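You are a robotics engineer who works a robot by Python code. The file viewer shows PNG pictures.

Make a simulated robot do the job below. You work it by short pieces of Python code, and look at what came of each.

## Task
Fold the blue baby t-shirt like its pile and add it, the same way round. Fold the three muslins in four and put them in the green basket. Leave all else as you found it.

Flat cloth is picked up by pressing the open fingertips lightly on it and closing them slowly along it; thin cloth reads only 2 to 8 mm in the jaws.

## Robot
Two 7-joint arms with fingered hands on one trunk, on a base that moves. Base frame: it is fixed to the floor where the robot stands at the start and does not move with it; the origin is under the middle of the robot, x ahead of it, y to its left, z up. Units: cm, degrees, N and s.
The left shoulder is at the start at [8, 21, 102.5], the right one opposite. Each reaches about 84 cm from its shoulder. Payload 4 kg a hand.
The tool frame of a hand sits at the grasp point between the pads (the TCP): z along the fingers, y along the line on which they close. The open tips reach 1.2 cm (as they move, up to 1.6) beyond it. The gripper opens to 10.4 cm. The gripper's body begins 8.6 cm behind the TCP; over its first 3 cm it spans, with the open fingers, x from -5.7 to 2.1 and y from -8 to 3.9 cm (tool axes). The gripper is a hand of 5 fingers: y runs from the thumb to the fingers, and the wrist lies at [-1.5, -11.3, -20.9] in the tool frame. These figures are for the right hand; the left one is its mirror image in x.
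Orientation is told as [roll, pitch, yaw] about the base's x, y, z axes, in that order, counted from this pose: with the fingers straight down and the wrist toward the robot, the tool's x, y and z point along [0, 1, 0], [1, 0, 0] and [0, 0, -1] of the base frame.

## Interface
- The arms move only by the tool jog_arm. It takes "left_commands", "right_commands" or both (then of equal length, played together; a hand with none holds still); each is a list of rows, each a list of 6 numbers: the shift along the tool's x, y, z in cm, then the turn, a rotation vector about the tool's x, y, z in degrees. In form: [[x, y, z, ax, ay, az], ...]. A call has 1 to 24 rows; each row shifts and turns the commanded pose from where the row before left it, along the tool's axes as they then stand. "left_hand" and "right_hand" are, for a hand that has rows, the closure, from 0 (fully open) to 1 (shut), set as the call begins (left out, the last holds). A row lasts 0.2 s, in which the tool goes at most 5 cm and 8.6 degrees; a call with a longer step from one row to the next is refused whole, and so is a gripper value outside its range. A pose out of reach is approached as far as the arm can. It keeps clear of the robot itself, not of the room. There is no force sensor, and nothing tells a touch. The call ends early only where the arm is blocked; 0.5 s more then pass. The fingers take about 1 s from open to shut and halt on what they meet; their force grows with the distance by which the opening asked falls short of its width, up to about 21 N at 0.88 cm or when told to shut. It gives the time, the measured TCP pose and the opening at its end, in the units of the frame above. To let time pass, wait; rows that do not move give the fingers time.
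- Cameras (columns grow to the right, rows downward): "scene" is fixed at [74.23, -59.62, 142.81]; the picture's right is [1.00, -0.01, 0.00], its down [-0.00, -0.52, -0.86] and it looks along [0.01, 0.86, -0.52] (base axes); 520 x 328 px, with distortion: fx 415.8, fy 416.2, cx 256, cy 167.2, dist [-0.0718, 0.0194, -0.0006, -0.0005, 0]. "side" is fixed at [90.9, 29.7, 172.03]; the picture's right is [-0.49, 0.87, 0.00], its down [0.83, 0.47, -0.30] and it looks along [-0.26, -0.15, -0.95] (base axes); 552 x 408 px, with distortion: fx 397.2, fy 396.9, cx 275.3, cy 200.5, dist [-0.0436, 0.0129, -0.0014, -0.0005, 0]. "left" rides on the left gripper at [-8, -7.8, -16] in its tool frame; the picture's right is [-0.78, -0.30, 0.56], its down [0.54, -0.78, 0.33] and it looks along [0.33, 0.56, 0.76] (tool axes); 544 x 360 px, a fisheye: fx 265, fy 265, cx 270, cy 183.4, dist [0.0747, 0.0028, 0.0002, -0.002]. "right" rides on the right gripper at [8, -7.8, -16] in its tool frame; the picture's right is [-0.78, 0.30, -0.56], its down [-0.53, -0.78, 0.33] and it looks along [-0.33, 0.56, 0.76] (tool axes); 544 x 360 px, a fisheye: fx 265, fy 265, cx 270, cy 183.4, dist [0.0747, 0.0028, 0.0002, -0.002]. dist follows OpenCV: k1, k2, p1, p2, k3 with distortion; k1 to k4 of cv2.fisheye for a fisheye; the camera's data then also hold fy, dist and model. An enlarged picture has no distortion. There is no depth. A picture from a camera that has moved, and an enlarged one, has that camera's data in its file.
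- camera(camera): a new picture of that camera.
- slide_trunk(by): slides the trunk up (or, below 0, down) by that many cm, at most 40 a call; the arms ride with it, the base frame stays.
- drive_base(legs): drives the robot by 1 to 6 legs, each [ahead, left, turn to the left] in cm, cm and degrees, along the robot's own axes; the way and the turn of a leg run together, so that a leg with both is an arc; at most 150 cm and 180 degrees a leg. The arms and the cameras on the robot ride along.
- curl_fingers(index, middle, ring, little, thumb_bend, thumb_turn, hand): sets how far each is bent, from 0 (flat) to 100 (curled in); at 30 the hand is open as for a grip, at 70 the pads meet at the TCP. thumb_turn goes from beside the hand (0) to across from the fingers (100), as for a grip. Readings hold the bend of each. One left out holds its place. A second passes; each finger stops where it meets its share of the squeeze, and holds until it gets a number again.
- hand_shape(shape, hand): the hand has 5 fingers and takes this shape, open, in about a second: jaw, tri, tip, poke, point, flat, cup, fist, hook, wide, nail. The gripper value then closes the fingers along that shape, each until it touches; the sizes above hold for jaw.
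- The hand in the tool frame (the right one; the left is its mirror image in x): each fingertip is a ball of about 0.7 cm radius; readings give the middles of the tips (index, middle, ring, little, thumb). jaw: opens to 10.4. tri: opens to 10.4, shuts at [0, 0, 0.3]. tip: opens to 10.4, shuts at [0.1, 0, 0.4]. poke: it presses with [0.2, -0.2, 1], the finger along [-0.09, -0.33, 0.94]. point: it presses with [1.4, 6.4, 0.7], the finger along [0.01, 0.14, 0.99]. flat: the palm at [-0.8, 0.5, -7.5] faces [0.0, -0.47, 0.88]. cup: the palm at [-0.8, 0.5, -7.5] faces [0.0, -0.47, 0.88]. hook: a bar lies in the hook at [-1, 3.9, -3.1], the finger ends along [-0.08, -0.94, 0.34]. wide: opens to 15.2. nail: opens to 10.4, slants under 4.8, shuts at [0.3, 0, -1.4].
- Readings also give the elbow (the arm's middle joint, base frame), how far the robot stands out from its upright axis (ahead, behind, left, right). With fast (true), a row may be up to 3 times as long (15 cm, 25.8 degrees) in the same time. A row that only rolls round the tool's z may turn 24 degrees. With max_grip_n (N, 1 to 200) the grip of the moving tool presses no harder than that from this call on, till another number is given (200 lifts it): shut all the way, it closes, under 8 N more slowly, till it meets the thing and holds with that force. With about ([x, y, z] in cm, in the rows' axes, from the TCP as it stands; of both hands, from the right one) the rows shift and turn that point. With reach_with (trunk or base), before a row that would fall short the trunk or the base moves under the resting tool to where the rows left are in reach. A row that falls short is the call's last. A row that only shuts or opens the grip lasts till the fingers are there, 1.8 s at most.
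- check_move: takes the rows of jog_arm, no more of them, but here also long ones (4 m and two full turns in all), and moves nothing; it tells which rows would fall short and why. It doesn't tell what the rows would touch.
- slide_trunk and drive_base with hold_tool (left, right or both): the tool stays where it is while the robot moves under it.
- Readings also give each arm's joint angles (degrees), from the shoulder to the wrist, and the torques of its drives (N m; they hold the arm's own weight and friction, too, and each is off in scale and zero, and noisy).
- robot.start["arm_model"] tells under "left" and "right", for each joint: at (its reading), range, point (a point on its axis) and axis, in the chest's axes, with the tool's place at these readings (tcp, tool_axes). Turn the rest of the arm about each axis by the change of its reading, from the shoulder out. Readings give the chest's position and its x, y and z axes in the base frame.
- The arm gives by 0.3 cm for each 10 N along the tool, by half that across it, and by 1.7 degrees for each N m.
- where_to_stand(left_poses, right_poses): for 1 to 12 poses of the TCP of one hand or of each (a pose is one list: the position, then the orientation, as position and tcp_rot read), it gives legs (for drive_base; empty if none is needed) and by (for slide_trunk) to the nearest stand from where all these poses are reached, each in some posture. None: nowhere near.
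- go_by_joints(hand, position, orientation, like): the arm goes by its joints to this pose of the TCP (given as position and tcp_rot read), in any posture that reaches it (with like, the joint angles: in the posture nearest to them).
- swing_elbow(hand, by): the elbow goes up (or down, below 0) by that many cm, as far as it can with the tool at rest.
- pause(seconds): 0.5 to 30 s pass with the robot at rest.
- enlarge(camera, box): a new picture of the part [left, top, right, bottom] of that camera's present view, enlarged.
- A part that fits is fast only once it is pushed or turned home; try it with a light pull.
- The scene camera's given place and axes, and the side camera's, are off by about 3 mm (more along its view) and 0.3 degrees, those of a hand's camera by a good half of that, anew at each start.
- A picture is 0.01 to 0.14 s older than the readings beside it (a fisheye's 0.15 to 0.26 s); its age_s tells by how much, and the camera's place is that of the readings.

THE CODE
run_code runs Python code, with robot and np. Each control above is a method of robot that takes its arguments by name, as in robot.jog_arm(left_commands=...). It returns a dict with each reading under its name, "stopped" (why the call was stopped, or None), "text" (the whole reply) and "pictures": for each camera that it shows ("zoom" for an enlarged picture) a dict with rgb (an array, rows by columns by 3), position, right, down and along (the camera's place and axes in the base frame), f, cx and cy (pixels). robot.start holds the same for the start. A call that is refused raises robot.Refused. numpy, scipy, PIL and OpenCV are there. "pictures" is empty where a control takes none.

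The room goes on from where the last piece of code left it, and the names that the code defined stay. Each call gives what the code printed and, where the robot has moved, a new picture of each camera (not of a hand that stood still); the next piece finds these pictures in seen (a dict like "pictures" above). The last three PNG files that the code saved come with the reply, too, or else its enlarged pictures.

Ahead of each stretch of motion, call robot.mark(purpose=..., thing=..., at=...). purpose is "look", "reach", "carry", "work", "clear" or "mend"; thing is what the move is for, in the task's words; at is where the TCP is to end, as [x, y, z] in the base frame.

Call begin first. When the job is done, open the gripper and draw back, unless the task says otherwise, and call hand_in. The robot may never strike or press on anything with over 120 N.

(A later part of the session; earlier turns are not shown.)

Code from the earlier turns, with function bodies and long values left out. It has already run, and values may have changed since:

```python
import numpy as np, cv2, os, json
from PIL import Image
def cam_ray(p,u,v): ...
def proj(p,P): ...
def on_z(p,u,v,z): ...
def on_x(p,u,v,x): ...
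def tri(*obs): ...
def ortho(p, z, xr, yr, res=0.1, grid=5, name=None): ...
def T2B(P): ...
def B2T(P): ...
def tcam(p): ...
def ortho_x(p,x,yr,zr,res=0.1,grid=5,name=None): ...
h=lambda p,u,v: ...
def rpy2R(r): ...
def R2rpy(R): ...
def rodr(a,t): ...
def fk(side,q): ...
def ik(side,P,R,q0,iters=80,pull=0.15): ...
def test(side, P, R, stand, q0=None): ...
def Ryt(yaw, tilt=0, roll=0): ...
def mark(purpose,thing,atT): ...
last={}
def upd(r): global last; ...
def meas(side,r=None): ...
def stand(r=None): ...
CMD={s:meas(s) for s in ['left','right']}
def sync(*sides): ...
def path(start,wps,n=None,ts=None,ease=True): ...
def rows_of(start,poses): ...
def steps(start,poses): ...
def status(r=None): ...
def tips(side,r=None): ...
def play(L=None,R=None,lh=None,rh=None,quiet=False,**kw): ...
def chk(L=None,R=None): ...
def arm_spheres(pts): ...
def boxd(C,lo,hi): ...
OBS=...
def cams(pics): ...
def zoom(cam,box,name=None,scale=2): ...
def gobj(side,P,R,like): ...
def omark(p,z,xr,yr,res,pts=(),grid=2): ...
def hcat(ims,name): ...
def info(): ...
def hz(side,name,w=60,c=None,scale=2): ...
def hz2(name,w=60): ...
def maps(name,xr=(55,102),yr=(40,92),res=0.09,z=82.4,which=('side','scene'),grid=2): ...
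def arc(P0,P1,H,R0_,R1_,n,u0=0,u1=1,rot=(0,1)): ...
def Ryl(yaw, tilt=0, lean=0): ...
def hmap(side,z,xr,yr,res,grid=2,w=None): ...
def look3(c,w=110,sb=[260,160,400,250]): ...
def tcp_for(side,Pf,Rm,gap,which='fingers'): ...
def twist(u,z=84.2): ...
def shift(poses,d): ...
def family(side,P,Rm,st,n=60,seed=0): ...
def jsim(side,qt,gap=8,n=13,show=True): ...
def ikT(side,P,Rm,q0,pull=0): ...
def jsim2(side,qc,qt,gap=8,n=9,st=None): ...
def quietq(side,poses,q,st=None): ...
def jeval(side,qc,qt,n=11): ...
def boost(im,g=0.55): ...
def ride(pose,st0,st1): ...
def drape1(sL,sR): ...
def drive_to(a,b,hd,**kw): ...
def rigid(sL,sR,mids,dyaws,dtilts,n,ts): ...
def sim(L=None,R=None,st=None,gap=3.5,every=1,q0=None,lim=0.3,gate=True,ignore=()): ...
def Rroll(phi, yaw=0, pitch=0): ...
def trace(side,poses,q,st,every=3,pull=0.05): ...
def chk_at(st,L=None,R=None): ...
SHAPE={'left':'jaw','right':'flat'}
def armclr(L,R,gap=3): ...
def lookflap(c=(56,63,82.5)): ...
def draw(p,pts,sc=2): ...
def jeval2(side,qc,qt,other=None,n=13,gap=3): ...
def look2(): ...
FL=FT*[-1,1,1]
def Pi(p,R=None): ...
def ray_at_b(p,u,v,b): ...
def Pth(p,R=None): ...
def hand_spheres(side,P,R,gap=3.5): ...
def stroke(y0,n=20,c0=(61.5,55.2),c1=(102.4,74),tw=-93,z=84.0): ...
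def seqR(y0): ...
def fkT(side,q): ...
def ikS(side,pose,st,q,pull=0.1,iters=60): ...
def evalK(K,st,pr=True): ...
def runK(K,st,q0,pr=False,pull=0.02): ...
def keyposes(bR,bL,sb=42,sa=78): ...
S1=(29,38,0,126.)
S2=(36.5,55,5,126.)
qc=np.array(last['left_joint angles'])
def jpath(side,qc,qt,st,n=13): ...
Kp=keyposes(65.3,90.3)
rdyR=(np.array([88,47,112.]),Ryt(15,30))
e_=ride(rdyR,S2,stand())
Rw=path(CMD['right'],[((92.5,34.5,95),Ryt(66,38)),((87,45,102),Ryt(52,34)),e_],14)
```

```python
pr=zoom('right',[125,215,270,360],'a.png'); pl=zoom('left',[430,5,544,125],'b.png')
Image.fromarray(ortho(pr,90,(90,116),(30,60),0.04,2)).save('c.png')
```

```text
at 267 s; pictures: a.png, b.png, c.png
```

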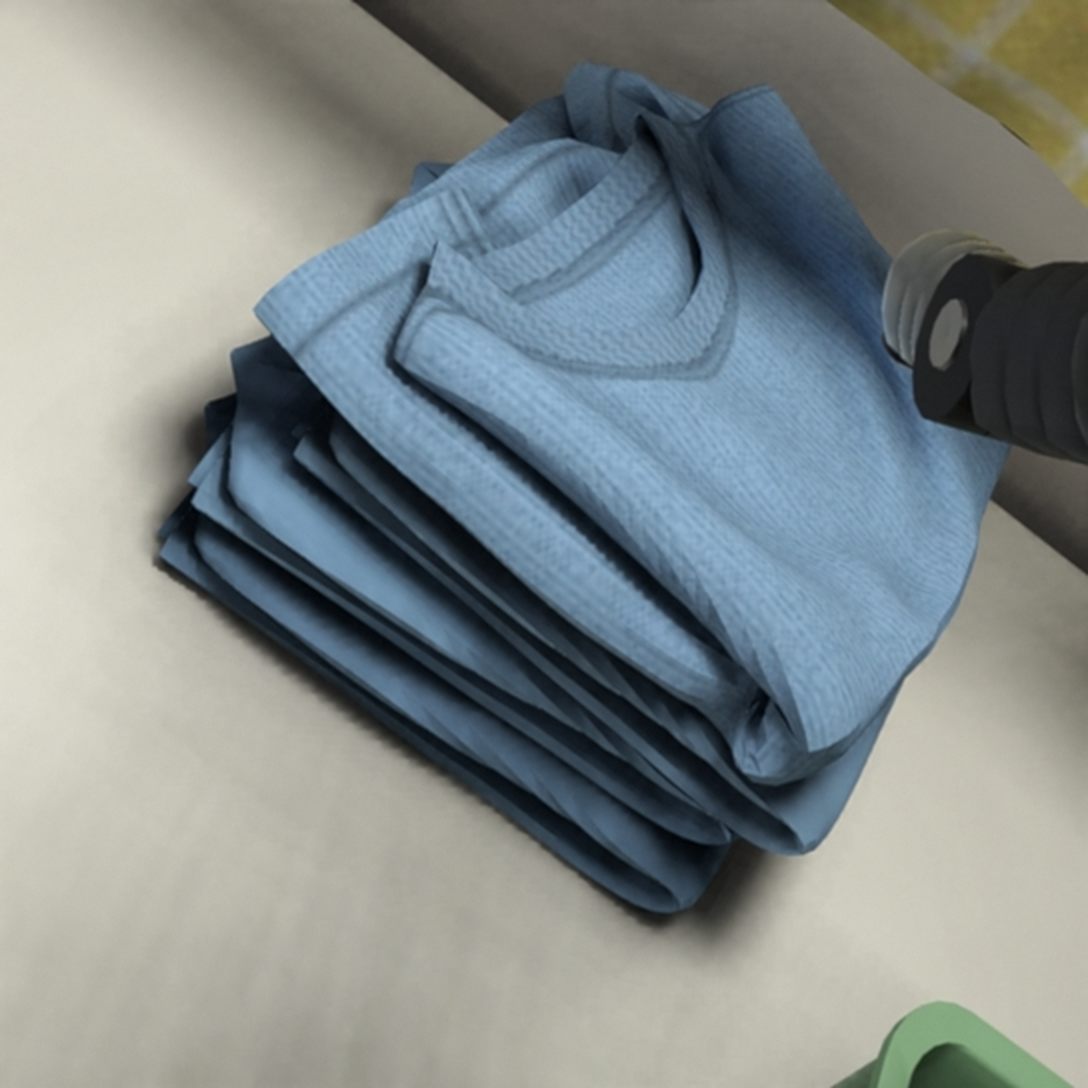

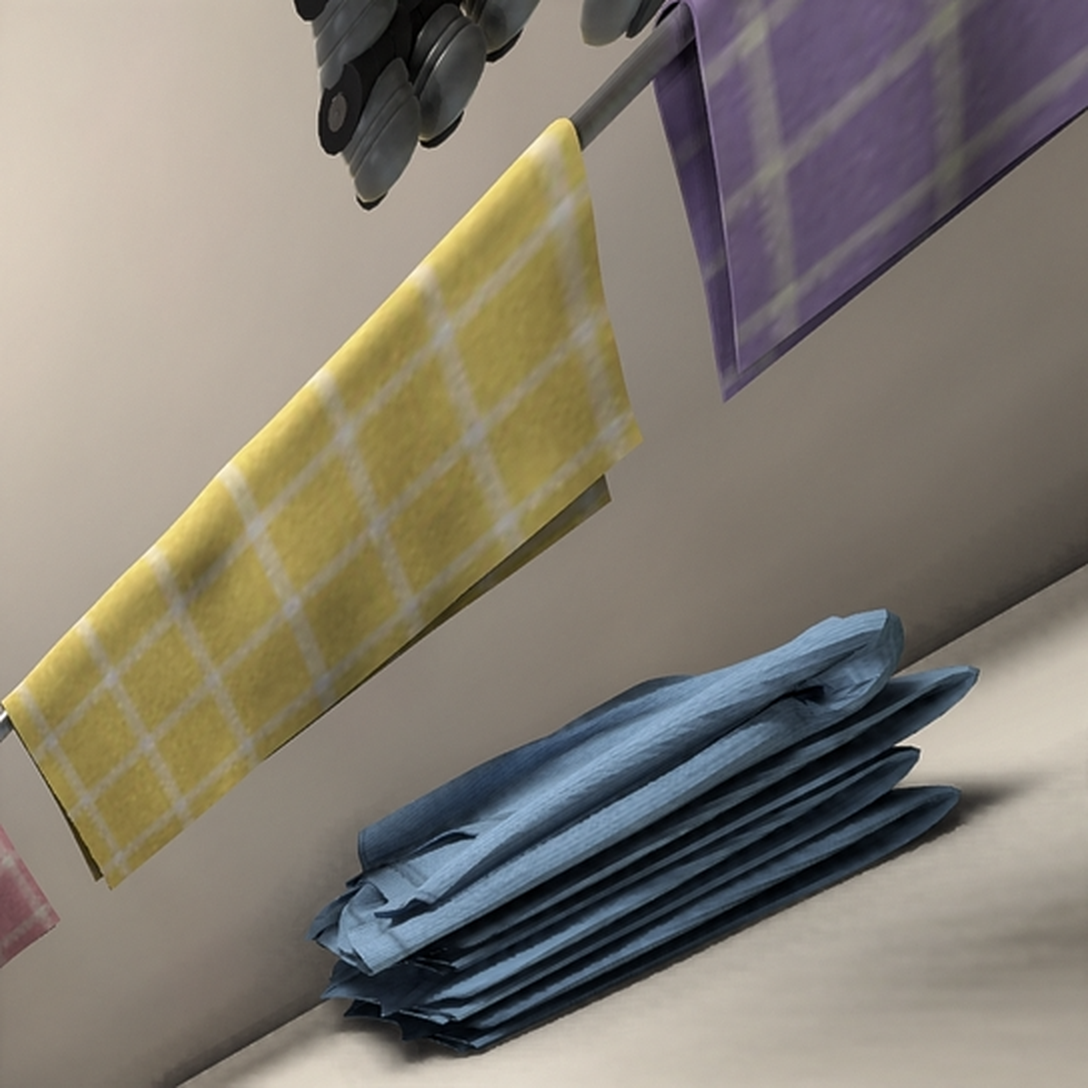

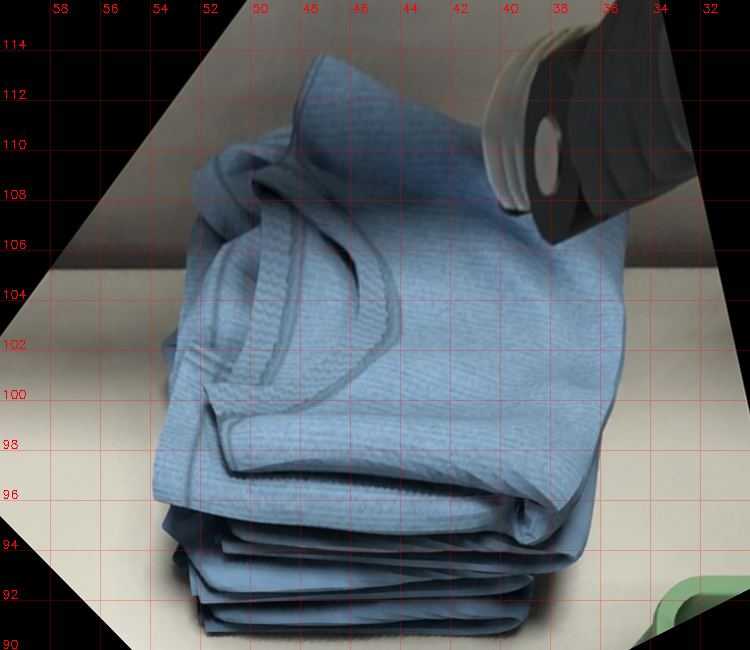

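```python
print('far shoulder',tri(h(pr,770,88),h(pl,360,830)))
print('far hem',tri(h(pr,582,64),h(pl,310,935)))
print('near hem',tri(h(pr,255,310),h(pl,372,974)))
print('collar tip near',tri(h(pr,436,242),h(pl,376,914)))
print('fold near',tri(h(pr,808,750),h(pl,886,612)))
pr2=zoom('right',[40,0,220,180],'a.png'); pl2=zoom('left',[190,0,370,180],'b.png')
```

```text
far shoulder (array([110.4,  47.5,  92.6]), [0.16, 0.16])
far hem (array([110.8,  52.2,  88.4]), [0.08, 0.08])
near hem (array([97.3, 54. , 88.5]), [0.05, 0.05])
collar tip near (array([100.3,  51.9,  90.3]), [0.06, 0.06])
fold near (array([94.4, 38.5, 91.7]), [0.15, 0.15])
at 267 s; pictures: a.png, b.png
```

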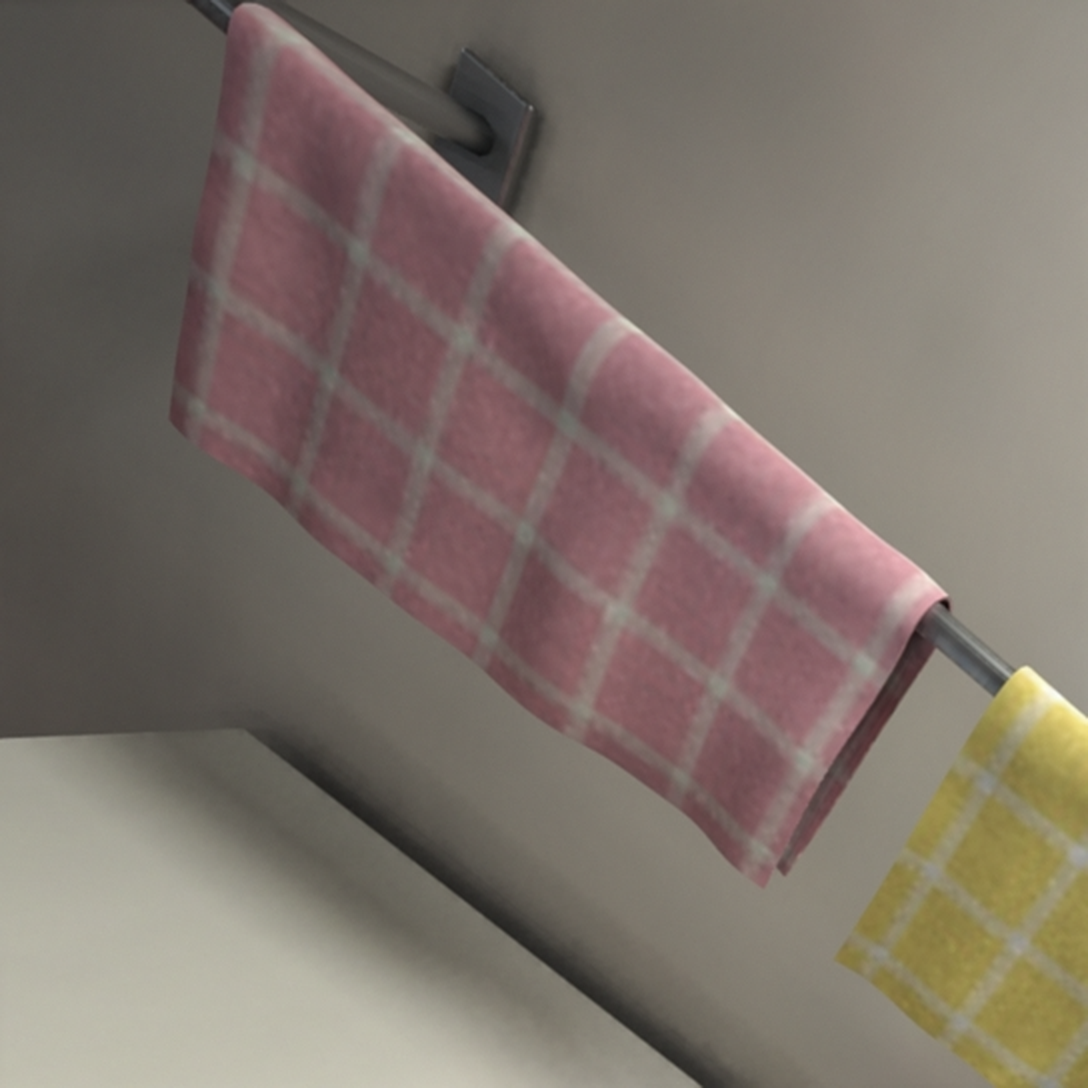

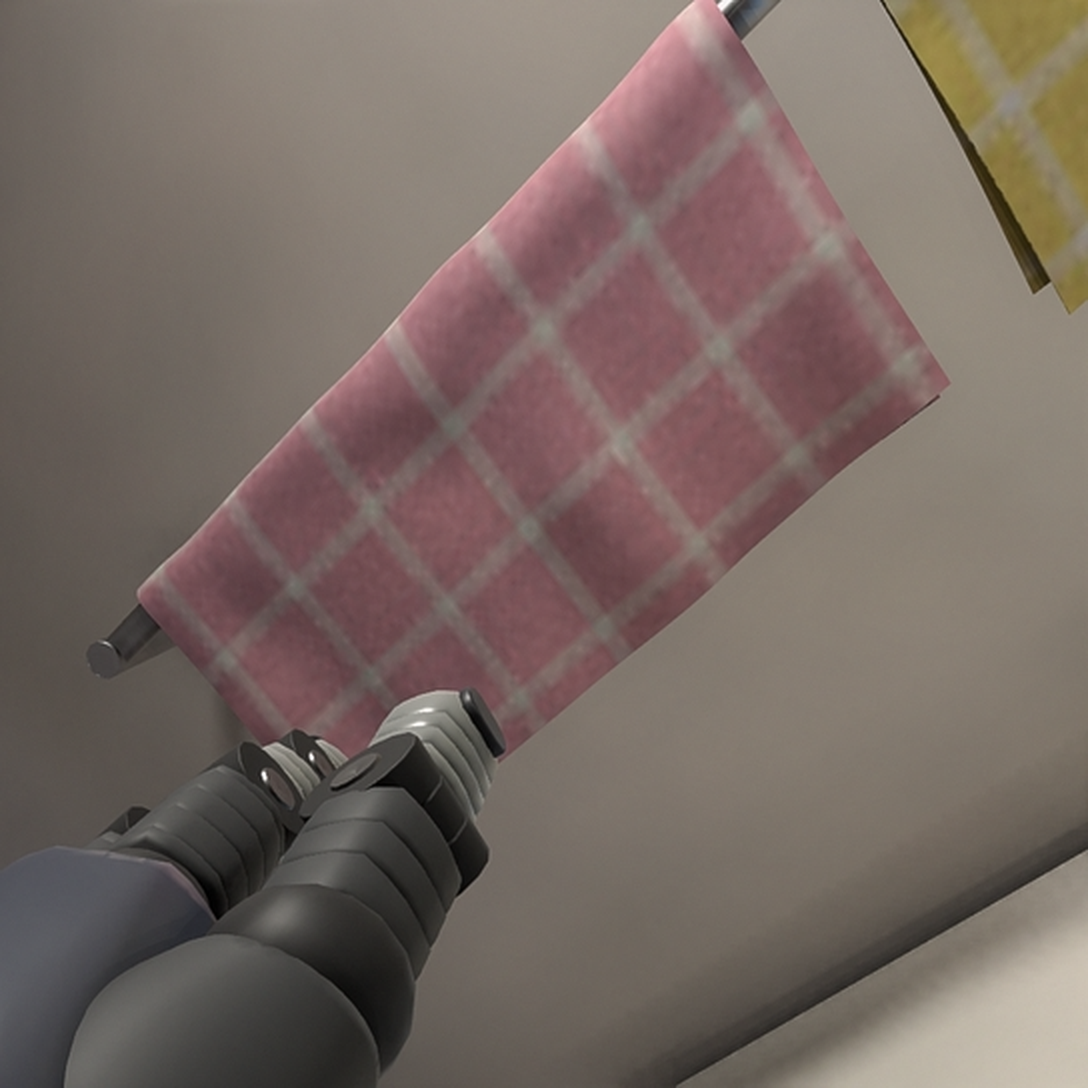

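```python
print(FL)
FLm=np.array([1.11,10.65,-1.8])
def flatL(Pm,Rm): return (np.array(Pm,float)-Rm@FLm,Rm)
Rf=Ryt(-20,25)
p_pre=flatL((100,50,96),Ryt(-15,28)); p_over=flatL((108.6,43.5,94.5),Rf); p_mid=flatL((108.8,43.5,92.3),Rf); p_dn=flatL((109.4,43.5,90.3),Rf)
Rtw=rodr([0,0,1],np.radians(9)); c_=np.array([103,45,0.])
p_tw=(Rtw@(p_dn[0]-c_)+c_+[-0.6,0,0],Rtw@Rf)
for p in (p_dn,p_tw): print((np.array(last['left_fingertips'])@p[1].T+p[0]).round(1).tolist())
L1=path(CMD['left'],[p_pre,p_over],14)
L2=path(p_over,[p_mid,p_dn],5)
L3=path(p_dn,[p_tw],5)
print(steps(CMD['left'],L1+L2+L3))
sim(L=L1+L2+L3,gate=False); chk(L=L1+L2+L3)
q=trace('left',L1+L2+L3,np.array(last['left_joint angles']),stand(),3)
```

```text
[[-1.2  9.6 -2.5]
 [ 1.1 10.7 -1.9]
 [ 3.2  9.8 -2.4]
 [ 5.5  7.4 -3.7]
 [-4.1  5.6 -4.7]]
[[107.5, 41.8, 90.4], [109.4, 43.5, 90.3], [109.0, 45.9, 90.4], [107.7, 48.8, 90.6], [102.3, 40.7, 90.8]]
[[107.3, 42.6, 90.4], [109.0, 44.5, 90.3], [108.2, 46.8, 90.4], [106.4, 49.5, 90.6], [102.4, 40.7, 90.8]]
(np.float64(3.9), np.float64(3.23))
{'left margin': (0.0, 13), 'left table': (7.9, 18), 'left wall': (4.2, 18), 'left pile': (-1.6, 18), 'left basket': (6.9, 23), 'left muslins': (3.0, 13), 'right margin': (20.7, 23), 'arms': (5.3, 13)} {'left': array([ -36.,   39.,   -8.,   41.,  136.,   30., -123.]), 'right': array([ 46.,  43., -66., 126.,  13., -77.,  35.])}
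every row is in reach
left fingertips at the last pose, as now bent (base frame): [[114.5, -15.2, 90.5], [116.8, -14.2, 90.4], [117.3, -12.0, 90.5], [117.0, -8.7, 90.7], [109.1, -14.5, 90.9]]
   l 0 [72.6 74.8 95.3] q [-56. -42.  12. 127. 114.  51. -97.] mg 20 err 0.0 elb [ 29.  93. 105.] wr [ 51.  73. 105.]
   l 3 [76.9 67.5 93.3] q [ -61.  -26.   15.  119.  124.   50. -112.] mg 28 err 0.0 elb [ 34.  88. 100.] wr [ 56.  68. 104.]
   l 6 [83.7 58.7 91.1] q [ -63.   -4.   23.  103.  138.   42. -133.] mg 26 err 0.0 elb [40. 80. 96.] wr [ 63.  62. 103.]
   l 9 [91.5 51.1 89.4] q [ -53.   16.   21.   82.  154.   34. -158.] mg 10 err 0.0 elb [46. 71. 97.] wr [ 73.  58. 103.]
   l 12 [98.3 46.4 88.5] q [ -39.   32.    6.   59.  160.   30. -161.] mg 4 err 0.0 elb [ 54.  68. 100.] wr [ 81.  54. 103.]
   l 15 [100.   45.5  86.8] q [ -33.   36.   -5.   50.  160.   27. -154.] mg 4 err 0.0 elb [ 57.  69. 101.] wr [ 83.  53. 101.]
   l 18 [100.7  45.5  84.2] q [ -30.   38.  -11.   42.  156.   22. -145.] mg 8 err 0.0 elb [ 58.  70. 101.] wr [83. 53. 98.]
   l 21 [100.3  45.3  84.2] q [ -34.   38.   -8.   42.  142.   26. -130.] mg 22 err 0.0 elb [ 58.  68. 101.] wr [82. 51. 98.]
   l 23 [100.   45.1  84.2] q [ -37.   39.   -5.   41.  135.   29. -124.] mg 29 err 0.0 elb [ 57.  68. 102.] wr [82. 50. 98.]
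at 267 s; pictures: scene, side
```

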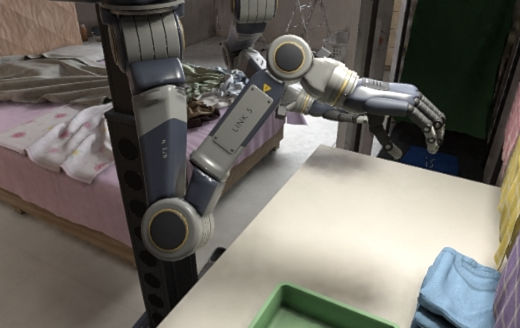

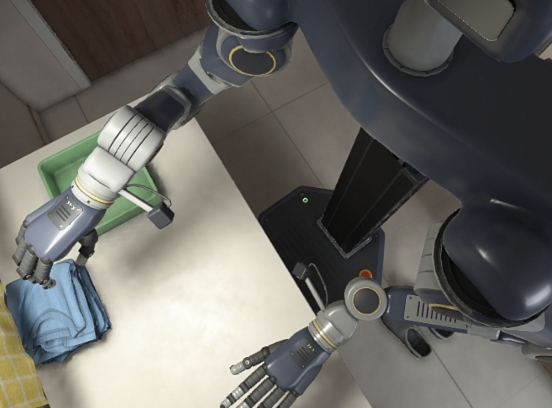

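```python
Rf=Ryt(-26,25)
p_pre=flatL((100,50,96),Ryt(-21,28)); p_over=flatL((108.6,43.3,94.5),Rf); p_mid=flatL((108.8,43.3,92.3),Rf); p_dn=flatL((109.4,43.3,90.3),Rf)
p_tw=(Rtw@(p_dn[0]-c_)+c_+[-0.6,0,0],Rtw@Rf)
L1=path(CMD['left'],[p_pre,p_over],14); L2=path(p_over,[p_mid,p_dn],5); L3=path(p_dn,[p_tw],5)
sim(L=L1+L2+L3,ignore=('left pile',)); chk(L=L1+L2+L3)
mark('work','blue t-shirt',p_dn[0])
play(L=L1+L2)
pr=zoom('right',[125,215,270,360],'a.png'); ps=zoom('side',[0,240,140,385],'b.png'); pc=zoom('scene',[400,240,520,328],'c.png')
print(tips('left').round(1))
```

```text
{'left reach': (-19.4, 13), 'left margin': (0.0, 8), 'left table': (7.9, 18), 'left wall': (4.1, 18), 'left pile': (-1.6, 18), 'left muslins': (2.5, 13), 'right margin': (20.7, 23), 'arms': (6.3, 13)} {'left': array([ -21.,   40.,  -36.,   44.,  154.,   28., -123.]), 'right': array([ 46.,  43., -66., 126.,  13., -77.,  35.])}
left hand would fall short: row 11, 12, 13, 14 (row 11: joint 5 at its end (1 is at the shoulder); short by 2.1 cm and 2.0 degrees; another posture of the arm reaches the last pose; with reach_with the robot looks for a place from which the rows are in reach)
left fingertips at the last pose, as now bent (base frame): [[114.3, -15.1, 90.5], [116.7, -14.4, 90.5], [117.5, -12.2, 90.5], [117.5, -8.9, 90.7], [109.1, -13.8, 90.9]]
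t 271.9 stopped None stand [ 36.8  55.1   5.  126. ]
 left: P [91.66 51.7  89.36] rpy [ -0.3 -28.2 -20.8] err [-9.26  5.5   5.19] 6.0 gap 0.0 q [  20.   34.  -81.   84.  164.   40. -122.] elb [ 57.   85.3 101.1]
 right: P [ 88.18  46.81 111.98] rpy [  0.3 -30.   14.7] err [ 0.03 -0.07  0.03] 0.1 gap 3.82 q [ 43.  38. -60. 127.  11. -79.  29.] elb [ 59.4  22.8 101.8]
[[ 98.1  48.1  96. ]
 [100.   49.7  96. ]
 [ 99.7  52.1  96. ]
 [ 98.4  55.   96.1]
 [ 92.9  47.   96.2]]
at 272 s; pictures: scene, left, side, a.png, b.png, c.png
```

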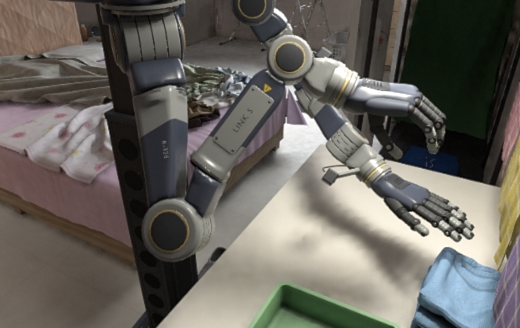

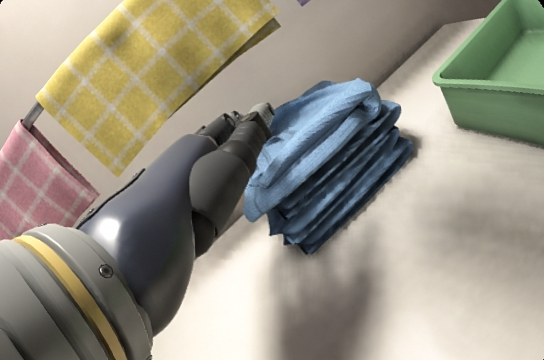

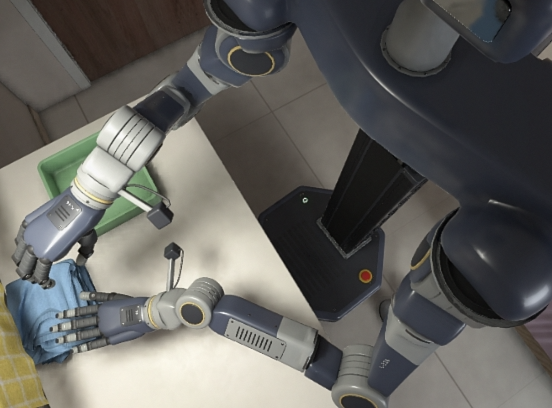

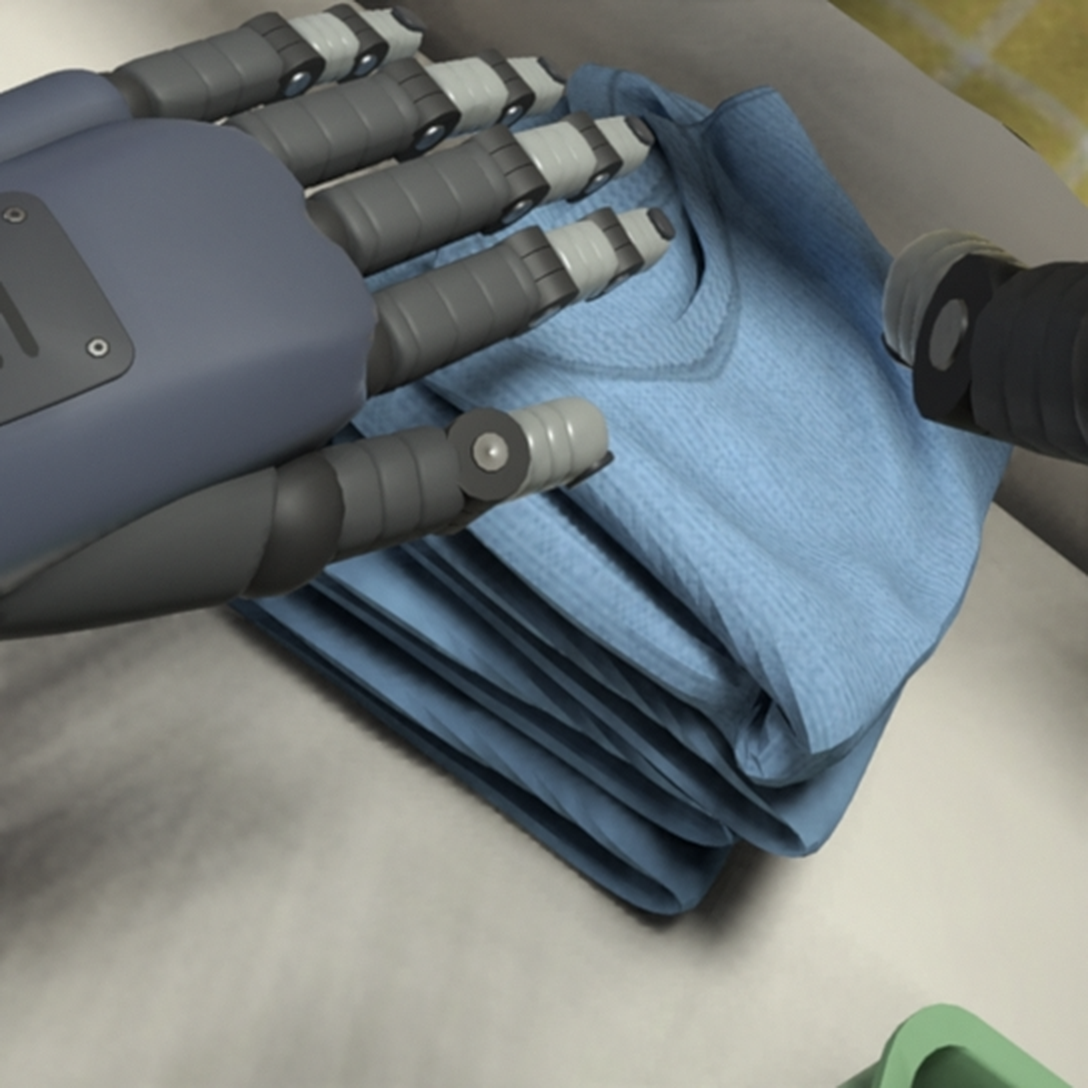

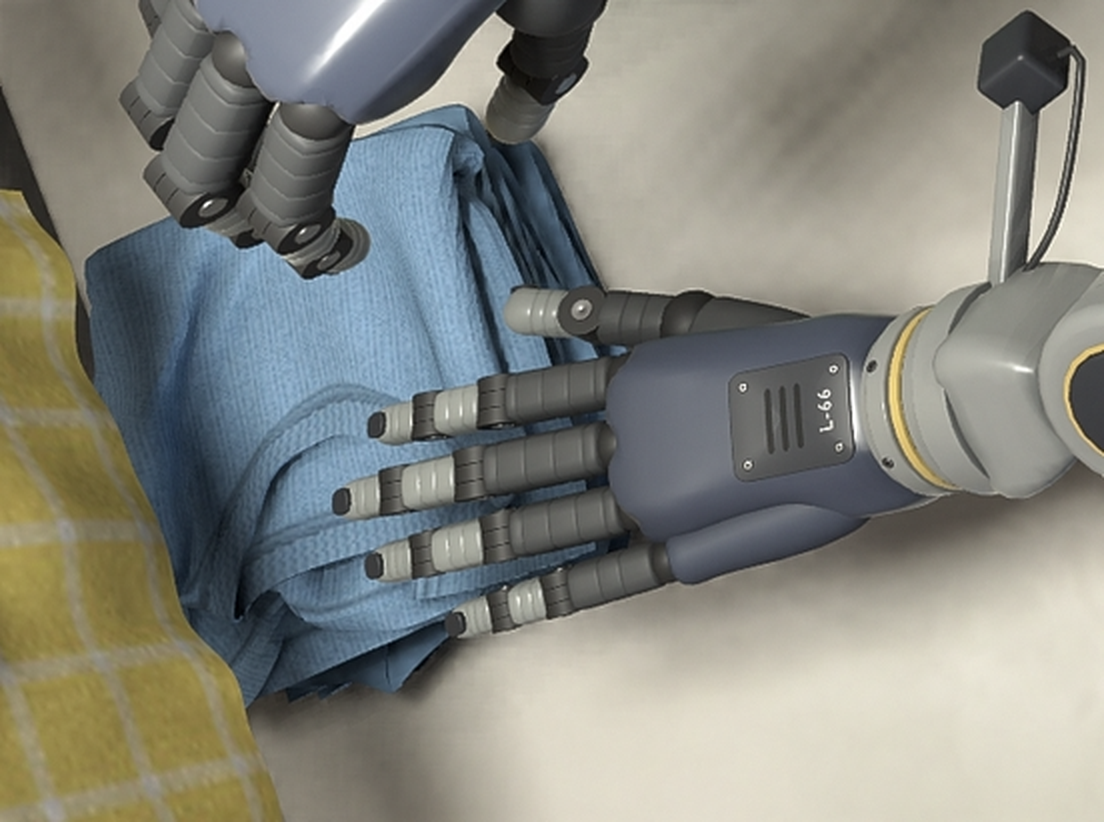

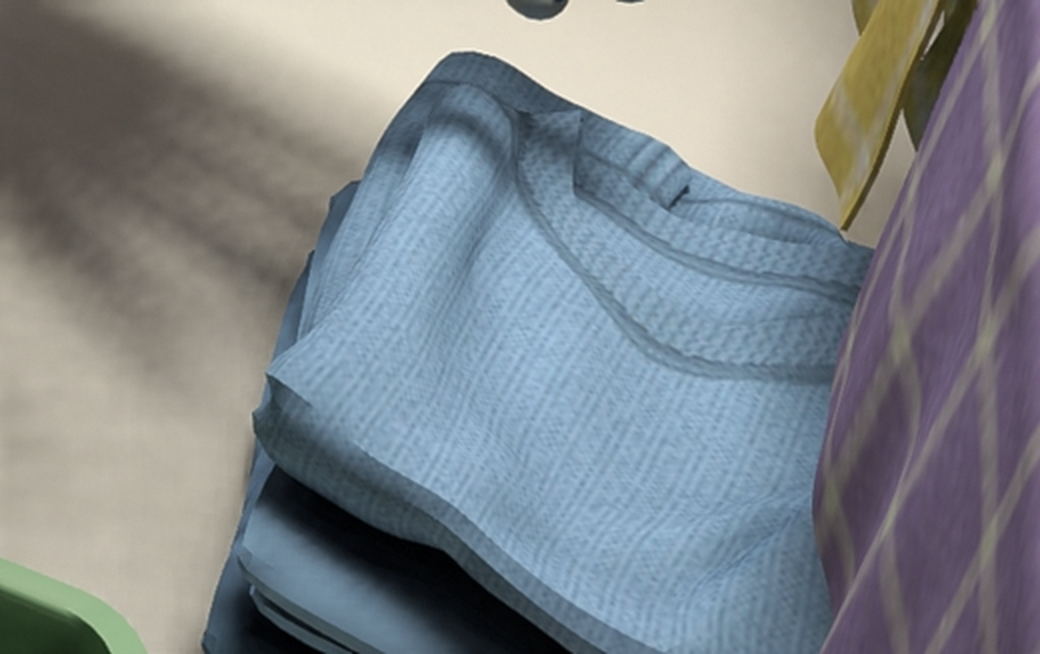

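```python
def chk(L=None,R=None,gate=True):
    n=max(len(L or []),len(R or []))
    if L: L=L+[L[-1]]*(n-len(L))
    if R: R=R+[R[-1]]*(n-len(R))
    idx=np.arange(n) if n<=24 else np.unique(np.round(np.linspace(0,n-1,24)).astype(int))
    args={}
    if L: args['left_commands']=rows_of(CMD['left'],[L[i] for i in idx])
    if R: args['right_commands']=rows_of(CMD['right'],[R[i] for i in idx])
    t=robot.check_move(**args)['text']; print(t.split('\n')[0] if 'short' not in t else t)
    if gate and 'short' in t: raise RuntimeError('would fall short')
    return 'short' not in t
sync('left')
for yaw in (-20,-14,-8):
    Rf=Ryt(yaw,26)
    p_over=flatL((108.6,43.8,94.5),Rf); p_mid=flatL((108.8,43.8,92.3),Rf); p_dn=flatL((109.4,43.8,90.3),Rf)
    p_tw=(Rtw@(p_dn[0]-c_)+c_+[-0.6,0,0],Rtw@Rf)
    L1=path(CMD['left'],[p_over],6); L2=path(p_over,[p_mid,p_dn],5); L3=path(p_dn,[p_tw],5)
    print(yaw); chk(L=L1+L2+L3,gate=False); trace('left',L1+L2+L3,np.array(last['left_joint angles']),stand(),5,pull=0)
```

```text
-20
every row is in reach
   l 0 [92.6 51.  89.2] q [  16.   36.  -79.   80.  164.   40. -121.] mg 0 err 0.1 elb [ 58.  85. 102.] wr [ 75.  60. 102.]
   l 5 [100.   45.8  88.2] q [ -11.   42.  -51.   54.  164.   33. -127.] mg 0 err 2.9 elb [ 62.  76. 103.] wr [ 82.  54. 102.]
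   l 10 [100.8  45.8  84. ] q [ -16.   42.  -46.   43.  158.   25. -120.] mg 6 err 0.0 elb [ 62.  74. 103.] wr [83. 54. 98.]
   l 15 [100.1  45.4  84. ] q [ -22.   41.  -42.   43.  147.   35. -107.] mg 17 err 0.0 elb [ 61.  72. 103.] wr [81. 51. 98.]
-14
every row is in reach
   l 0 [92.6 50.9 89.2] q [  15.   35.  -78.   80.  163.   41. -120.] mg 1 err 0.0 elb [ 58.  84. 101.] wr [ 75.  59. 102.]
   l 5 [99.8 44.8 88.2] q [ -12.   48.  -65.   52.  164.   41. -108.] mg 0 err 0.1 elb [ 65.  76. 105.] wr [ 81.  51. 102.]
   l 10 [100.6  44.8  84. ] q [-16.  48. -64.  41. 157.  34. -99.] mg 7 err 0.0 elb [ 64.  74. 105.] wr [82. 51. 98.]
   l 15 [100.1  44.5  84. ] q [-23.  49. -62.  37. 155.  44. -92.] mg 9 err 0.0 elb [ 64.  71. 106.] wr [81. 48. 98.]
-8
every row is in reach
   l 0 [92.6 50.8 89.2] q [  15.   35.  -78.   80.  162.   42. -119.] mg 2 err 0.0 elb [ 58.  84. 101.] wr [ 74.  59. 102.]
   l 5 [99.7 43.9 88.2] q [ -18.   50.  -64.   48.  162.   47. -101.] mg 2 err 0.0 elb [ 65.  73. 106.] wr [ 81.  48. 102.]
   l 10 [100.5  43.9  84. ] q [-22.  50. -64.  36. 157.  41. -92.] mg 7 err 0.0 elb [ 65.  72. 106.] wr [82. 48. 98.]
   l 15 [100.1  43.6  84. ] q [-30.  52. -61.  29. 157.  49. -86.] mg 7 err 0.0 elb [ 64.  68. 107.] wr [81. 45. 98.]
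at 272 s; pictures: scene, side
```

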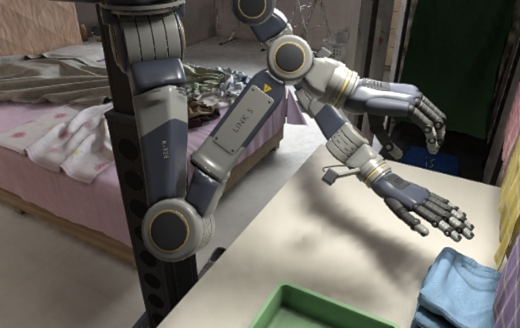

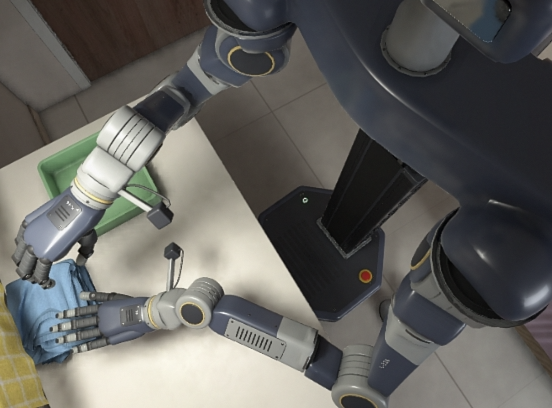

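```python
Rf=Ryt(-14,27)
p_over=flatL((108.6,43.8,94.5),Rf); p_mid=flatL((108.8,43.8,92.3),Rf); p_dn=flatL((109.4,43.8,90.3),Rf)
p_tw=(Rtw@(p_dn[0]-c_)+c_+[-0.6,0,0],Rtw@Rf)
L1=path(CMD['left'],[p_over],6); L2=path(p_over,[p_mid,p_dn],5); L3=path(p_dn,[p_tw],5)
sim(L=L1+L2+L3,ignore=('left pile',)); chk(L=L1+L2+L3)
mark('work','blue t-shirt',p_dn[0])
play(L=L1+L2)
pr=zoom('right',[125,215,270,360],'a.png'); ps=zoom('side',[0,240,140,385],'b.png'); pc=zoom('scene',[400,240,520,328],'c.png')
print(tips('left').round(1))
```

```text
{'left margin': (1.0, 0), 'left table': (7.3, 15), 'left wall': (4.2, 10), 'left pile': (-1.9, 10), 'left basket': (4.9, 15), 'left muslins': (3.5, 4), 'right margin': (20.2, 15), 'arms': (5.3, 5)} {'left': array([ -44.,   41.,    4.,   36.,  116.,   32., -108.]), 'right': array([ 45.,  42., -64., 127.,  12., -78.,  33.])}
every row is in reach
t 275.2 stopped None stand [ 36.8  54.8   5.  126.1]
 left: P [100.97  44.83  83.9 ] rpy [  0.2 -26.9 -14.3] err [0.26 0.01 0.04] 0.3 gap 0.0 q [ -18.   46.  -57.   41.  152.   33. -101.] elb [ 63.1  73.8 104.2]
 right: P [ 88.27  46.74 111.85] rpy [  0.3 -29.9  14.7] err [ 0.12 -0.14 -0.1 ] 0.1 gap 3.82 q [ 43.  38. -60. 127.  11. -79.  29.] elb [ 59.3  22.5 101.8]
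[[107.9  41.9  90.4]
 [109.7  43.8  90.3]
 [109.2  46.   90.5]
 [107.4  48.9  90.5]
 [102.9  40.3  90.6]]
at 275 s; pictures: scene, left, side, a.png, b.png, c.png
```

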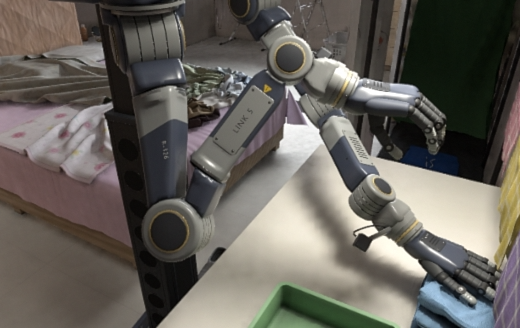

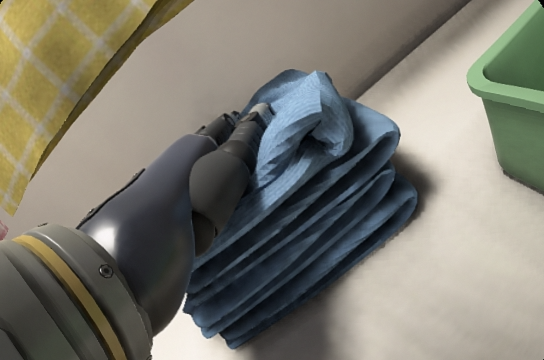

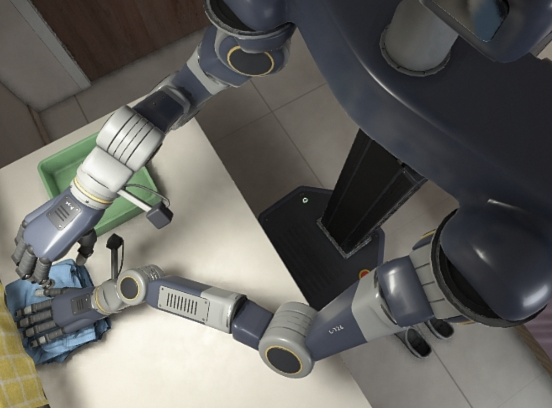

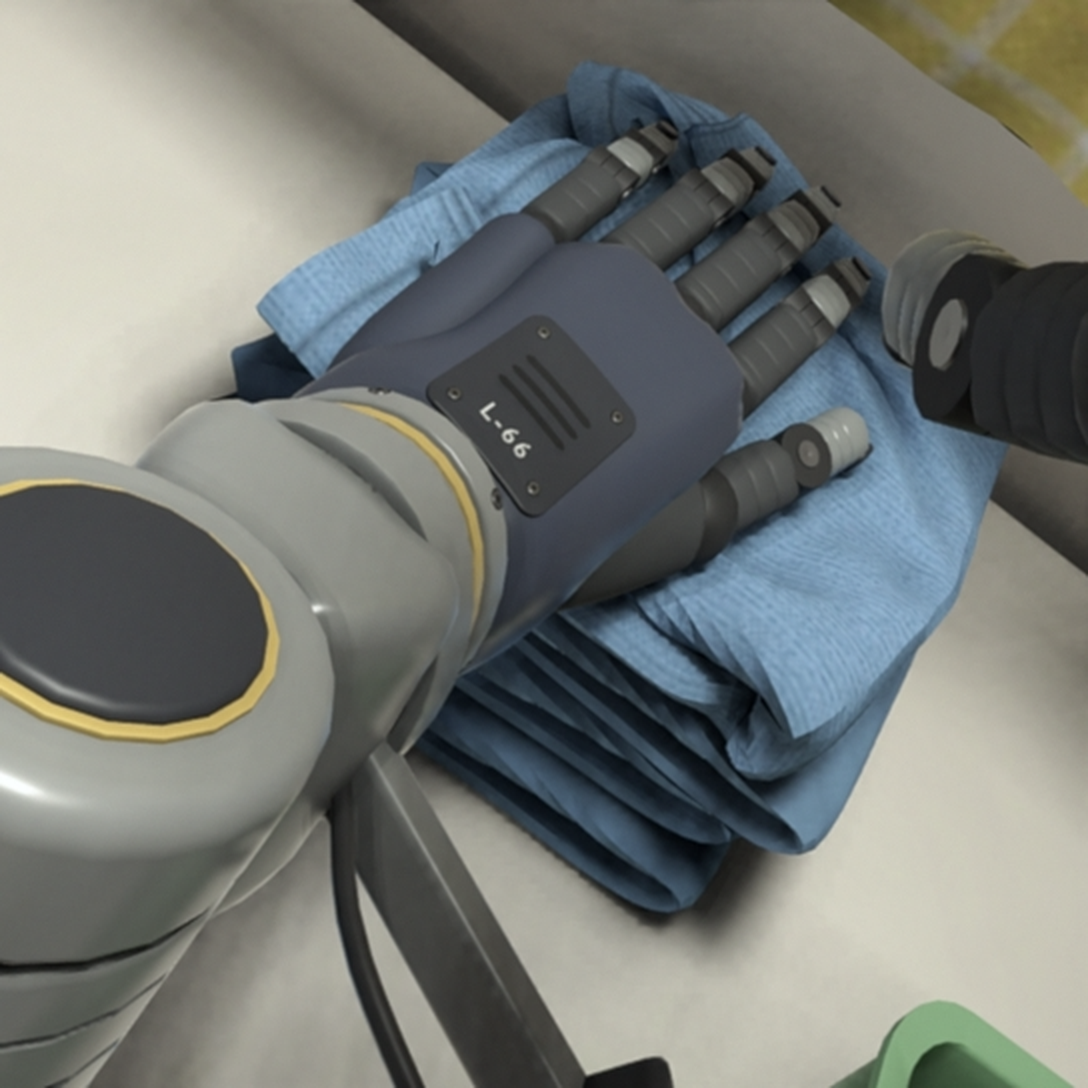

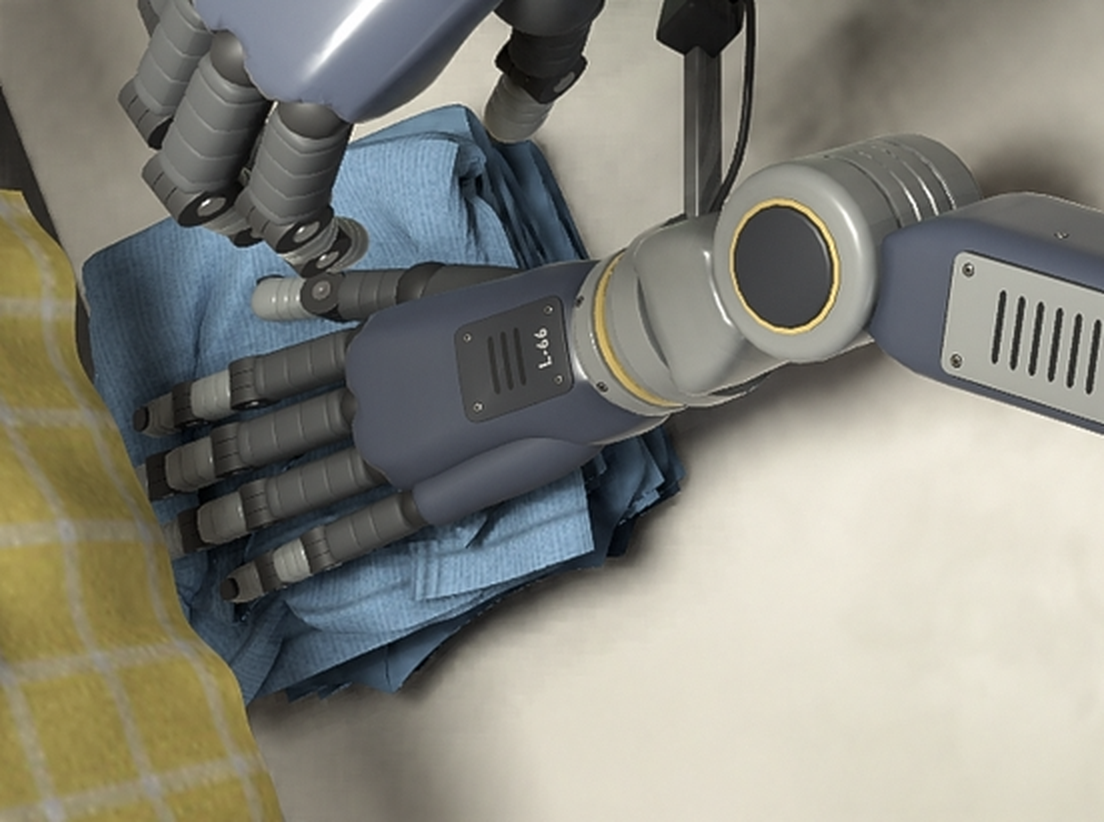

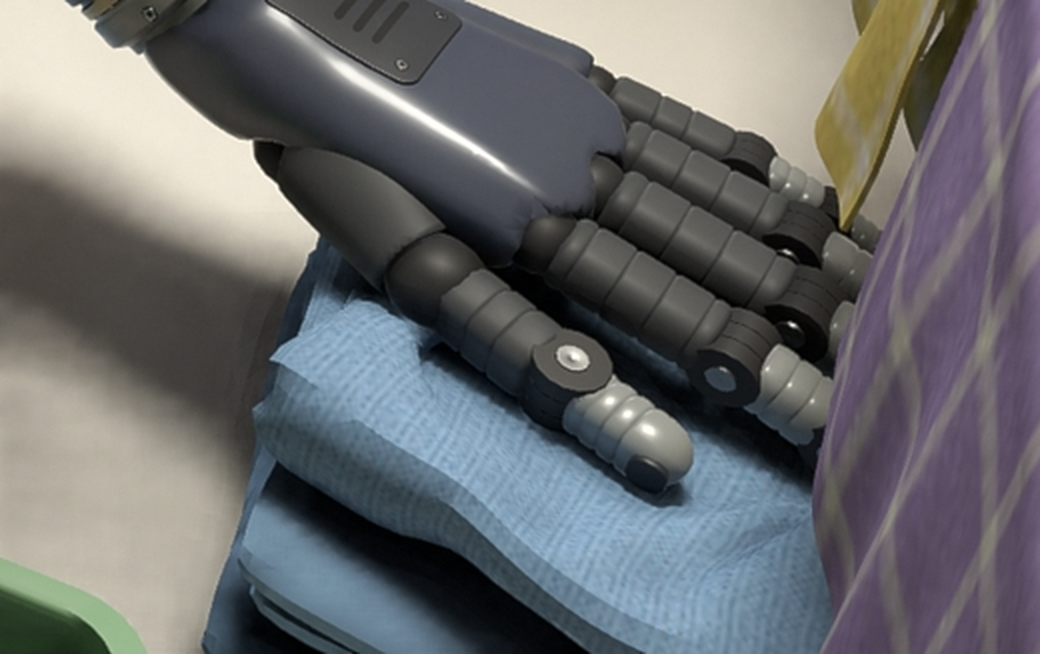

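```python
p_tw=(Rtw@(p_dn[0]-c_)+c_+[-0.4,0,-0.3],Rtw@Rf)
L3=path(CMD['left'],[p_tw],5)
p_up=(p_tw[0]+[-0.2,0,4.0],p_tw[1])
L4=path(p_tw,[p_up],4)
p_out=flatL((94,62,101),Ryt(-8,32))
L5=path(p_up,[flatL((101,49,96.5),Ryt(-5,30)),p_out],8)
sim(L=L3+L4+L5,ignore=('left pile',)); chk(L=L3+L4+L5)
mark('work','blue t-shirt',p_tw[0])
play(L=L3,quiet=True)
mark('clear','blue t-shirt',p_out[0])
play(L=L4+L5)
pr=zoom('right',[125,215,270,360],'a.png'); ps=zoom('side',[0,240,140,385],'b.png'); pc=zoom('scene',[400,240,520,328],'c.png')
```

```text
{'left margin': (8.0, 16), 'left table': (7.0, 4), 'left wall': (4.2, 0), 'left pile': (-1.8, 0), 'left basket': (4.6, 4), 'left muslins': (3.6, 11), 'right margin': (20.4, 16), 'arms': (5.0, 8)} {'left': array([ -41.,   -3.,   12.,  107.,  156.,   38., -154.]), 'right': array([ 45.,  42., -65., 127.,  12., -78.,  33.])}
every row is in reach
t 280.4 stopped None stand [ 36.6  54.9   5.  126. ]
 left: P [86.16 62.2  93.99] rpy [  0.5 -31.7  -8.2] err [0.31 0.17 0.16] 0.5 gap 0.0 q [  14.   -3.  -41.  107.  157.   38. -159.] elb [39.3 76.7 96.3]
 right: P [ 88.27  46.8  111.85] rpy [  0.3 -29.9  14.7] err [ 0.12 -0.08 -0.1 ] 0.1 gap 3.82 q [ 42.  38. -60. 127.  11. -79.  29.] elb [ 59.6  22.7 101.8]
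at 280 s; pictures: scene, left, side, a.png, b.png, c.png
```

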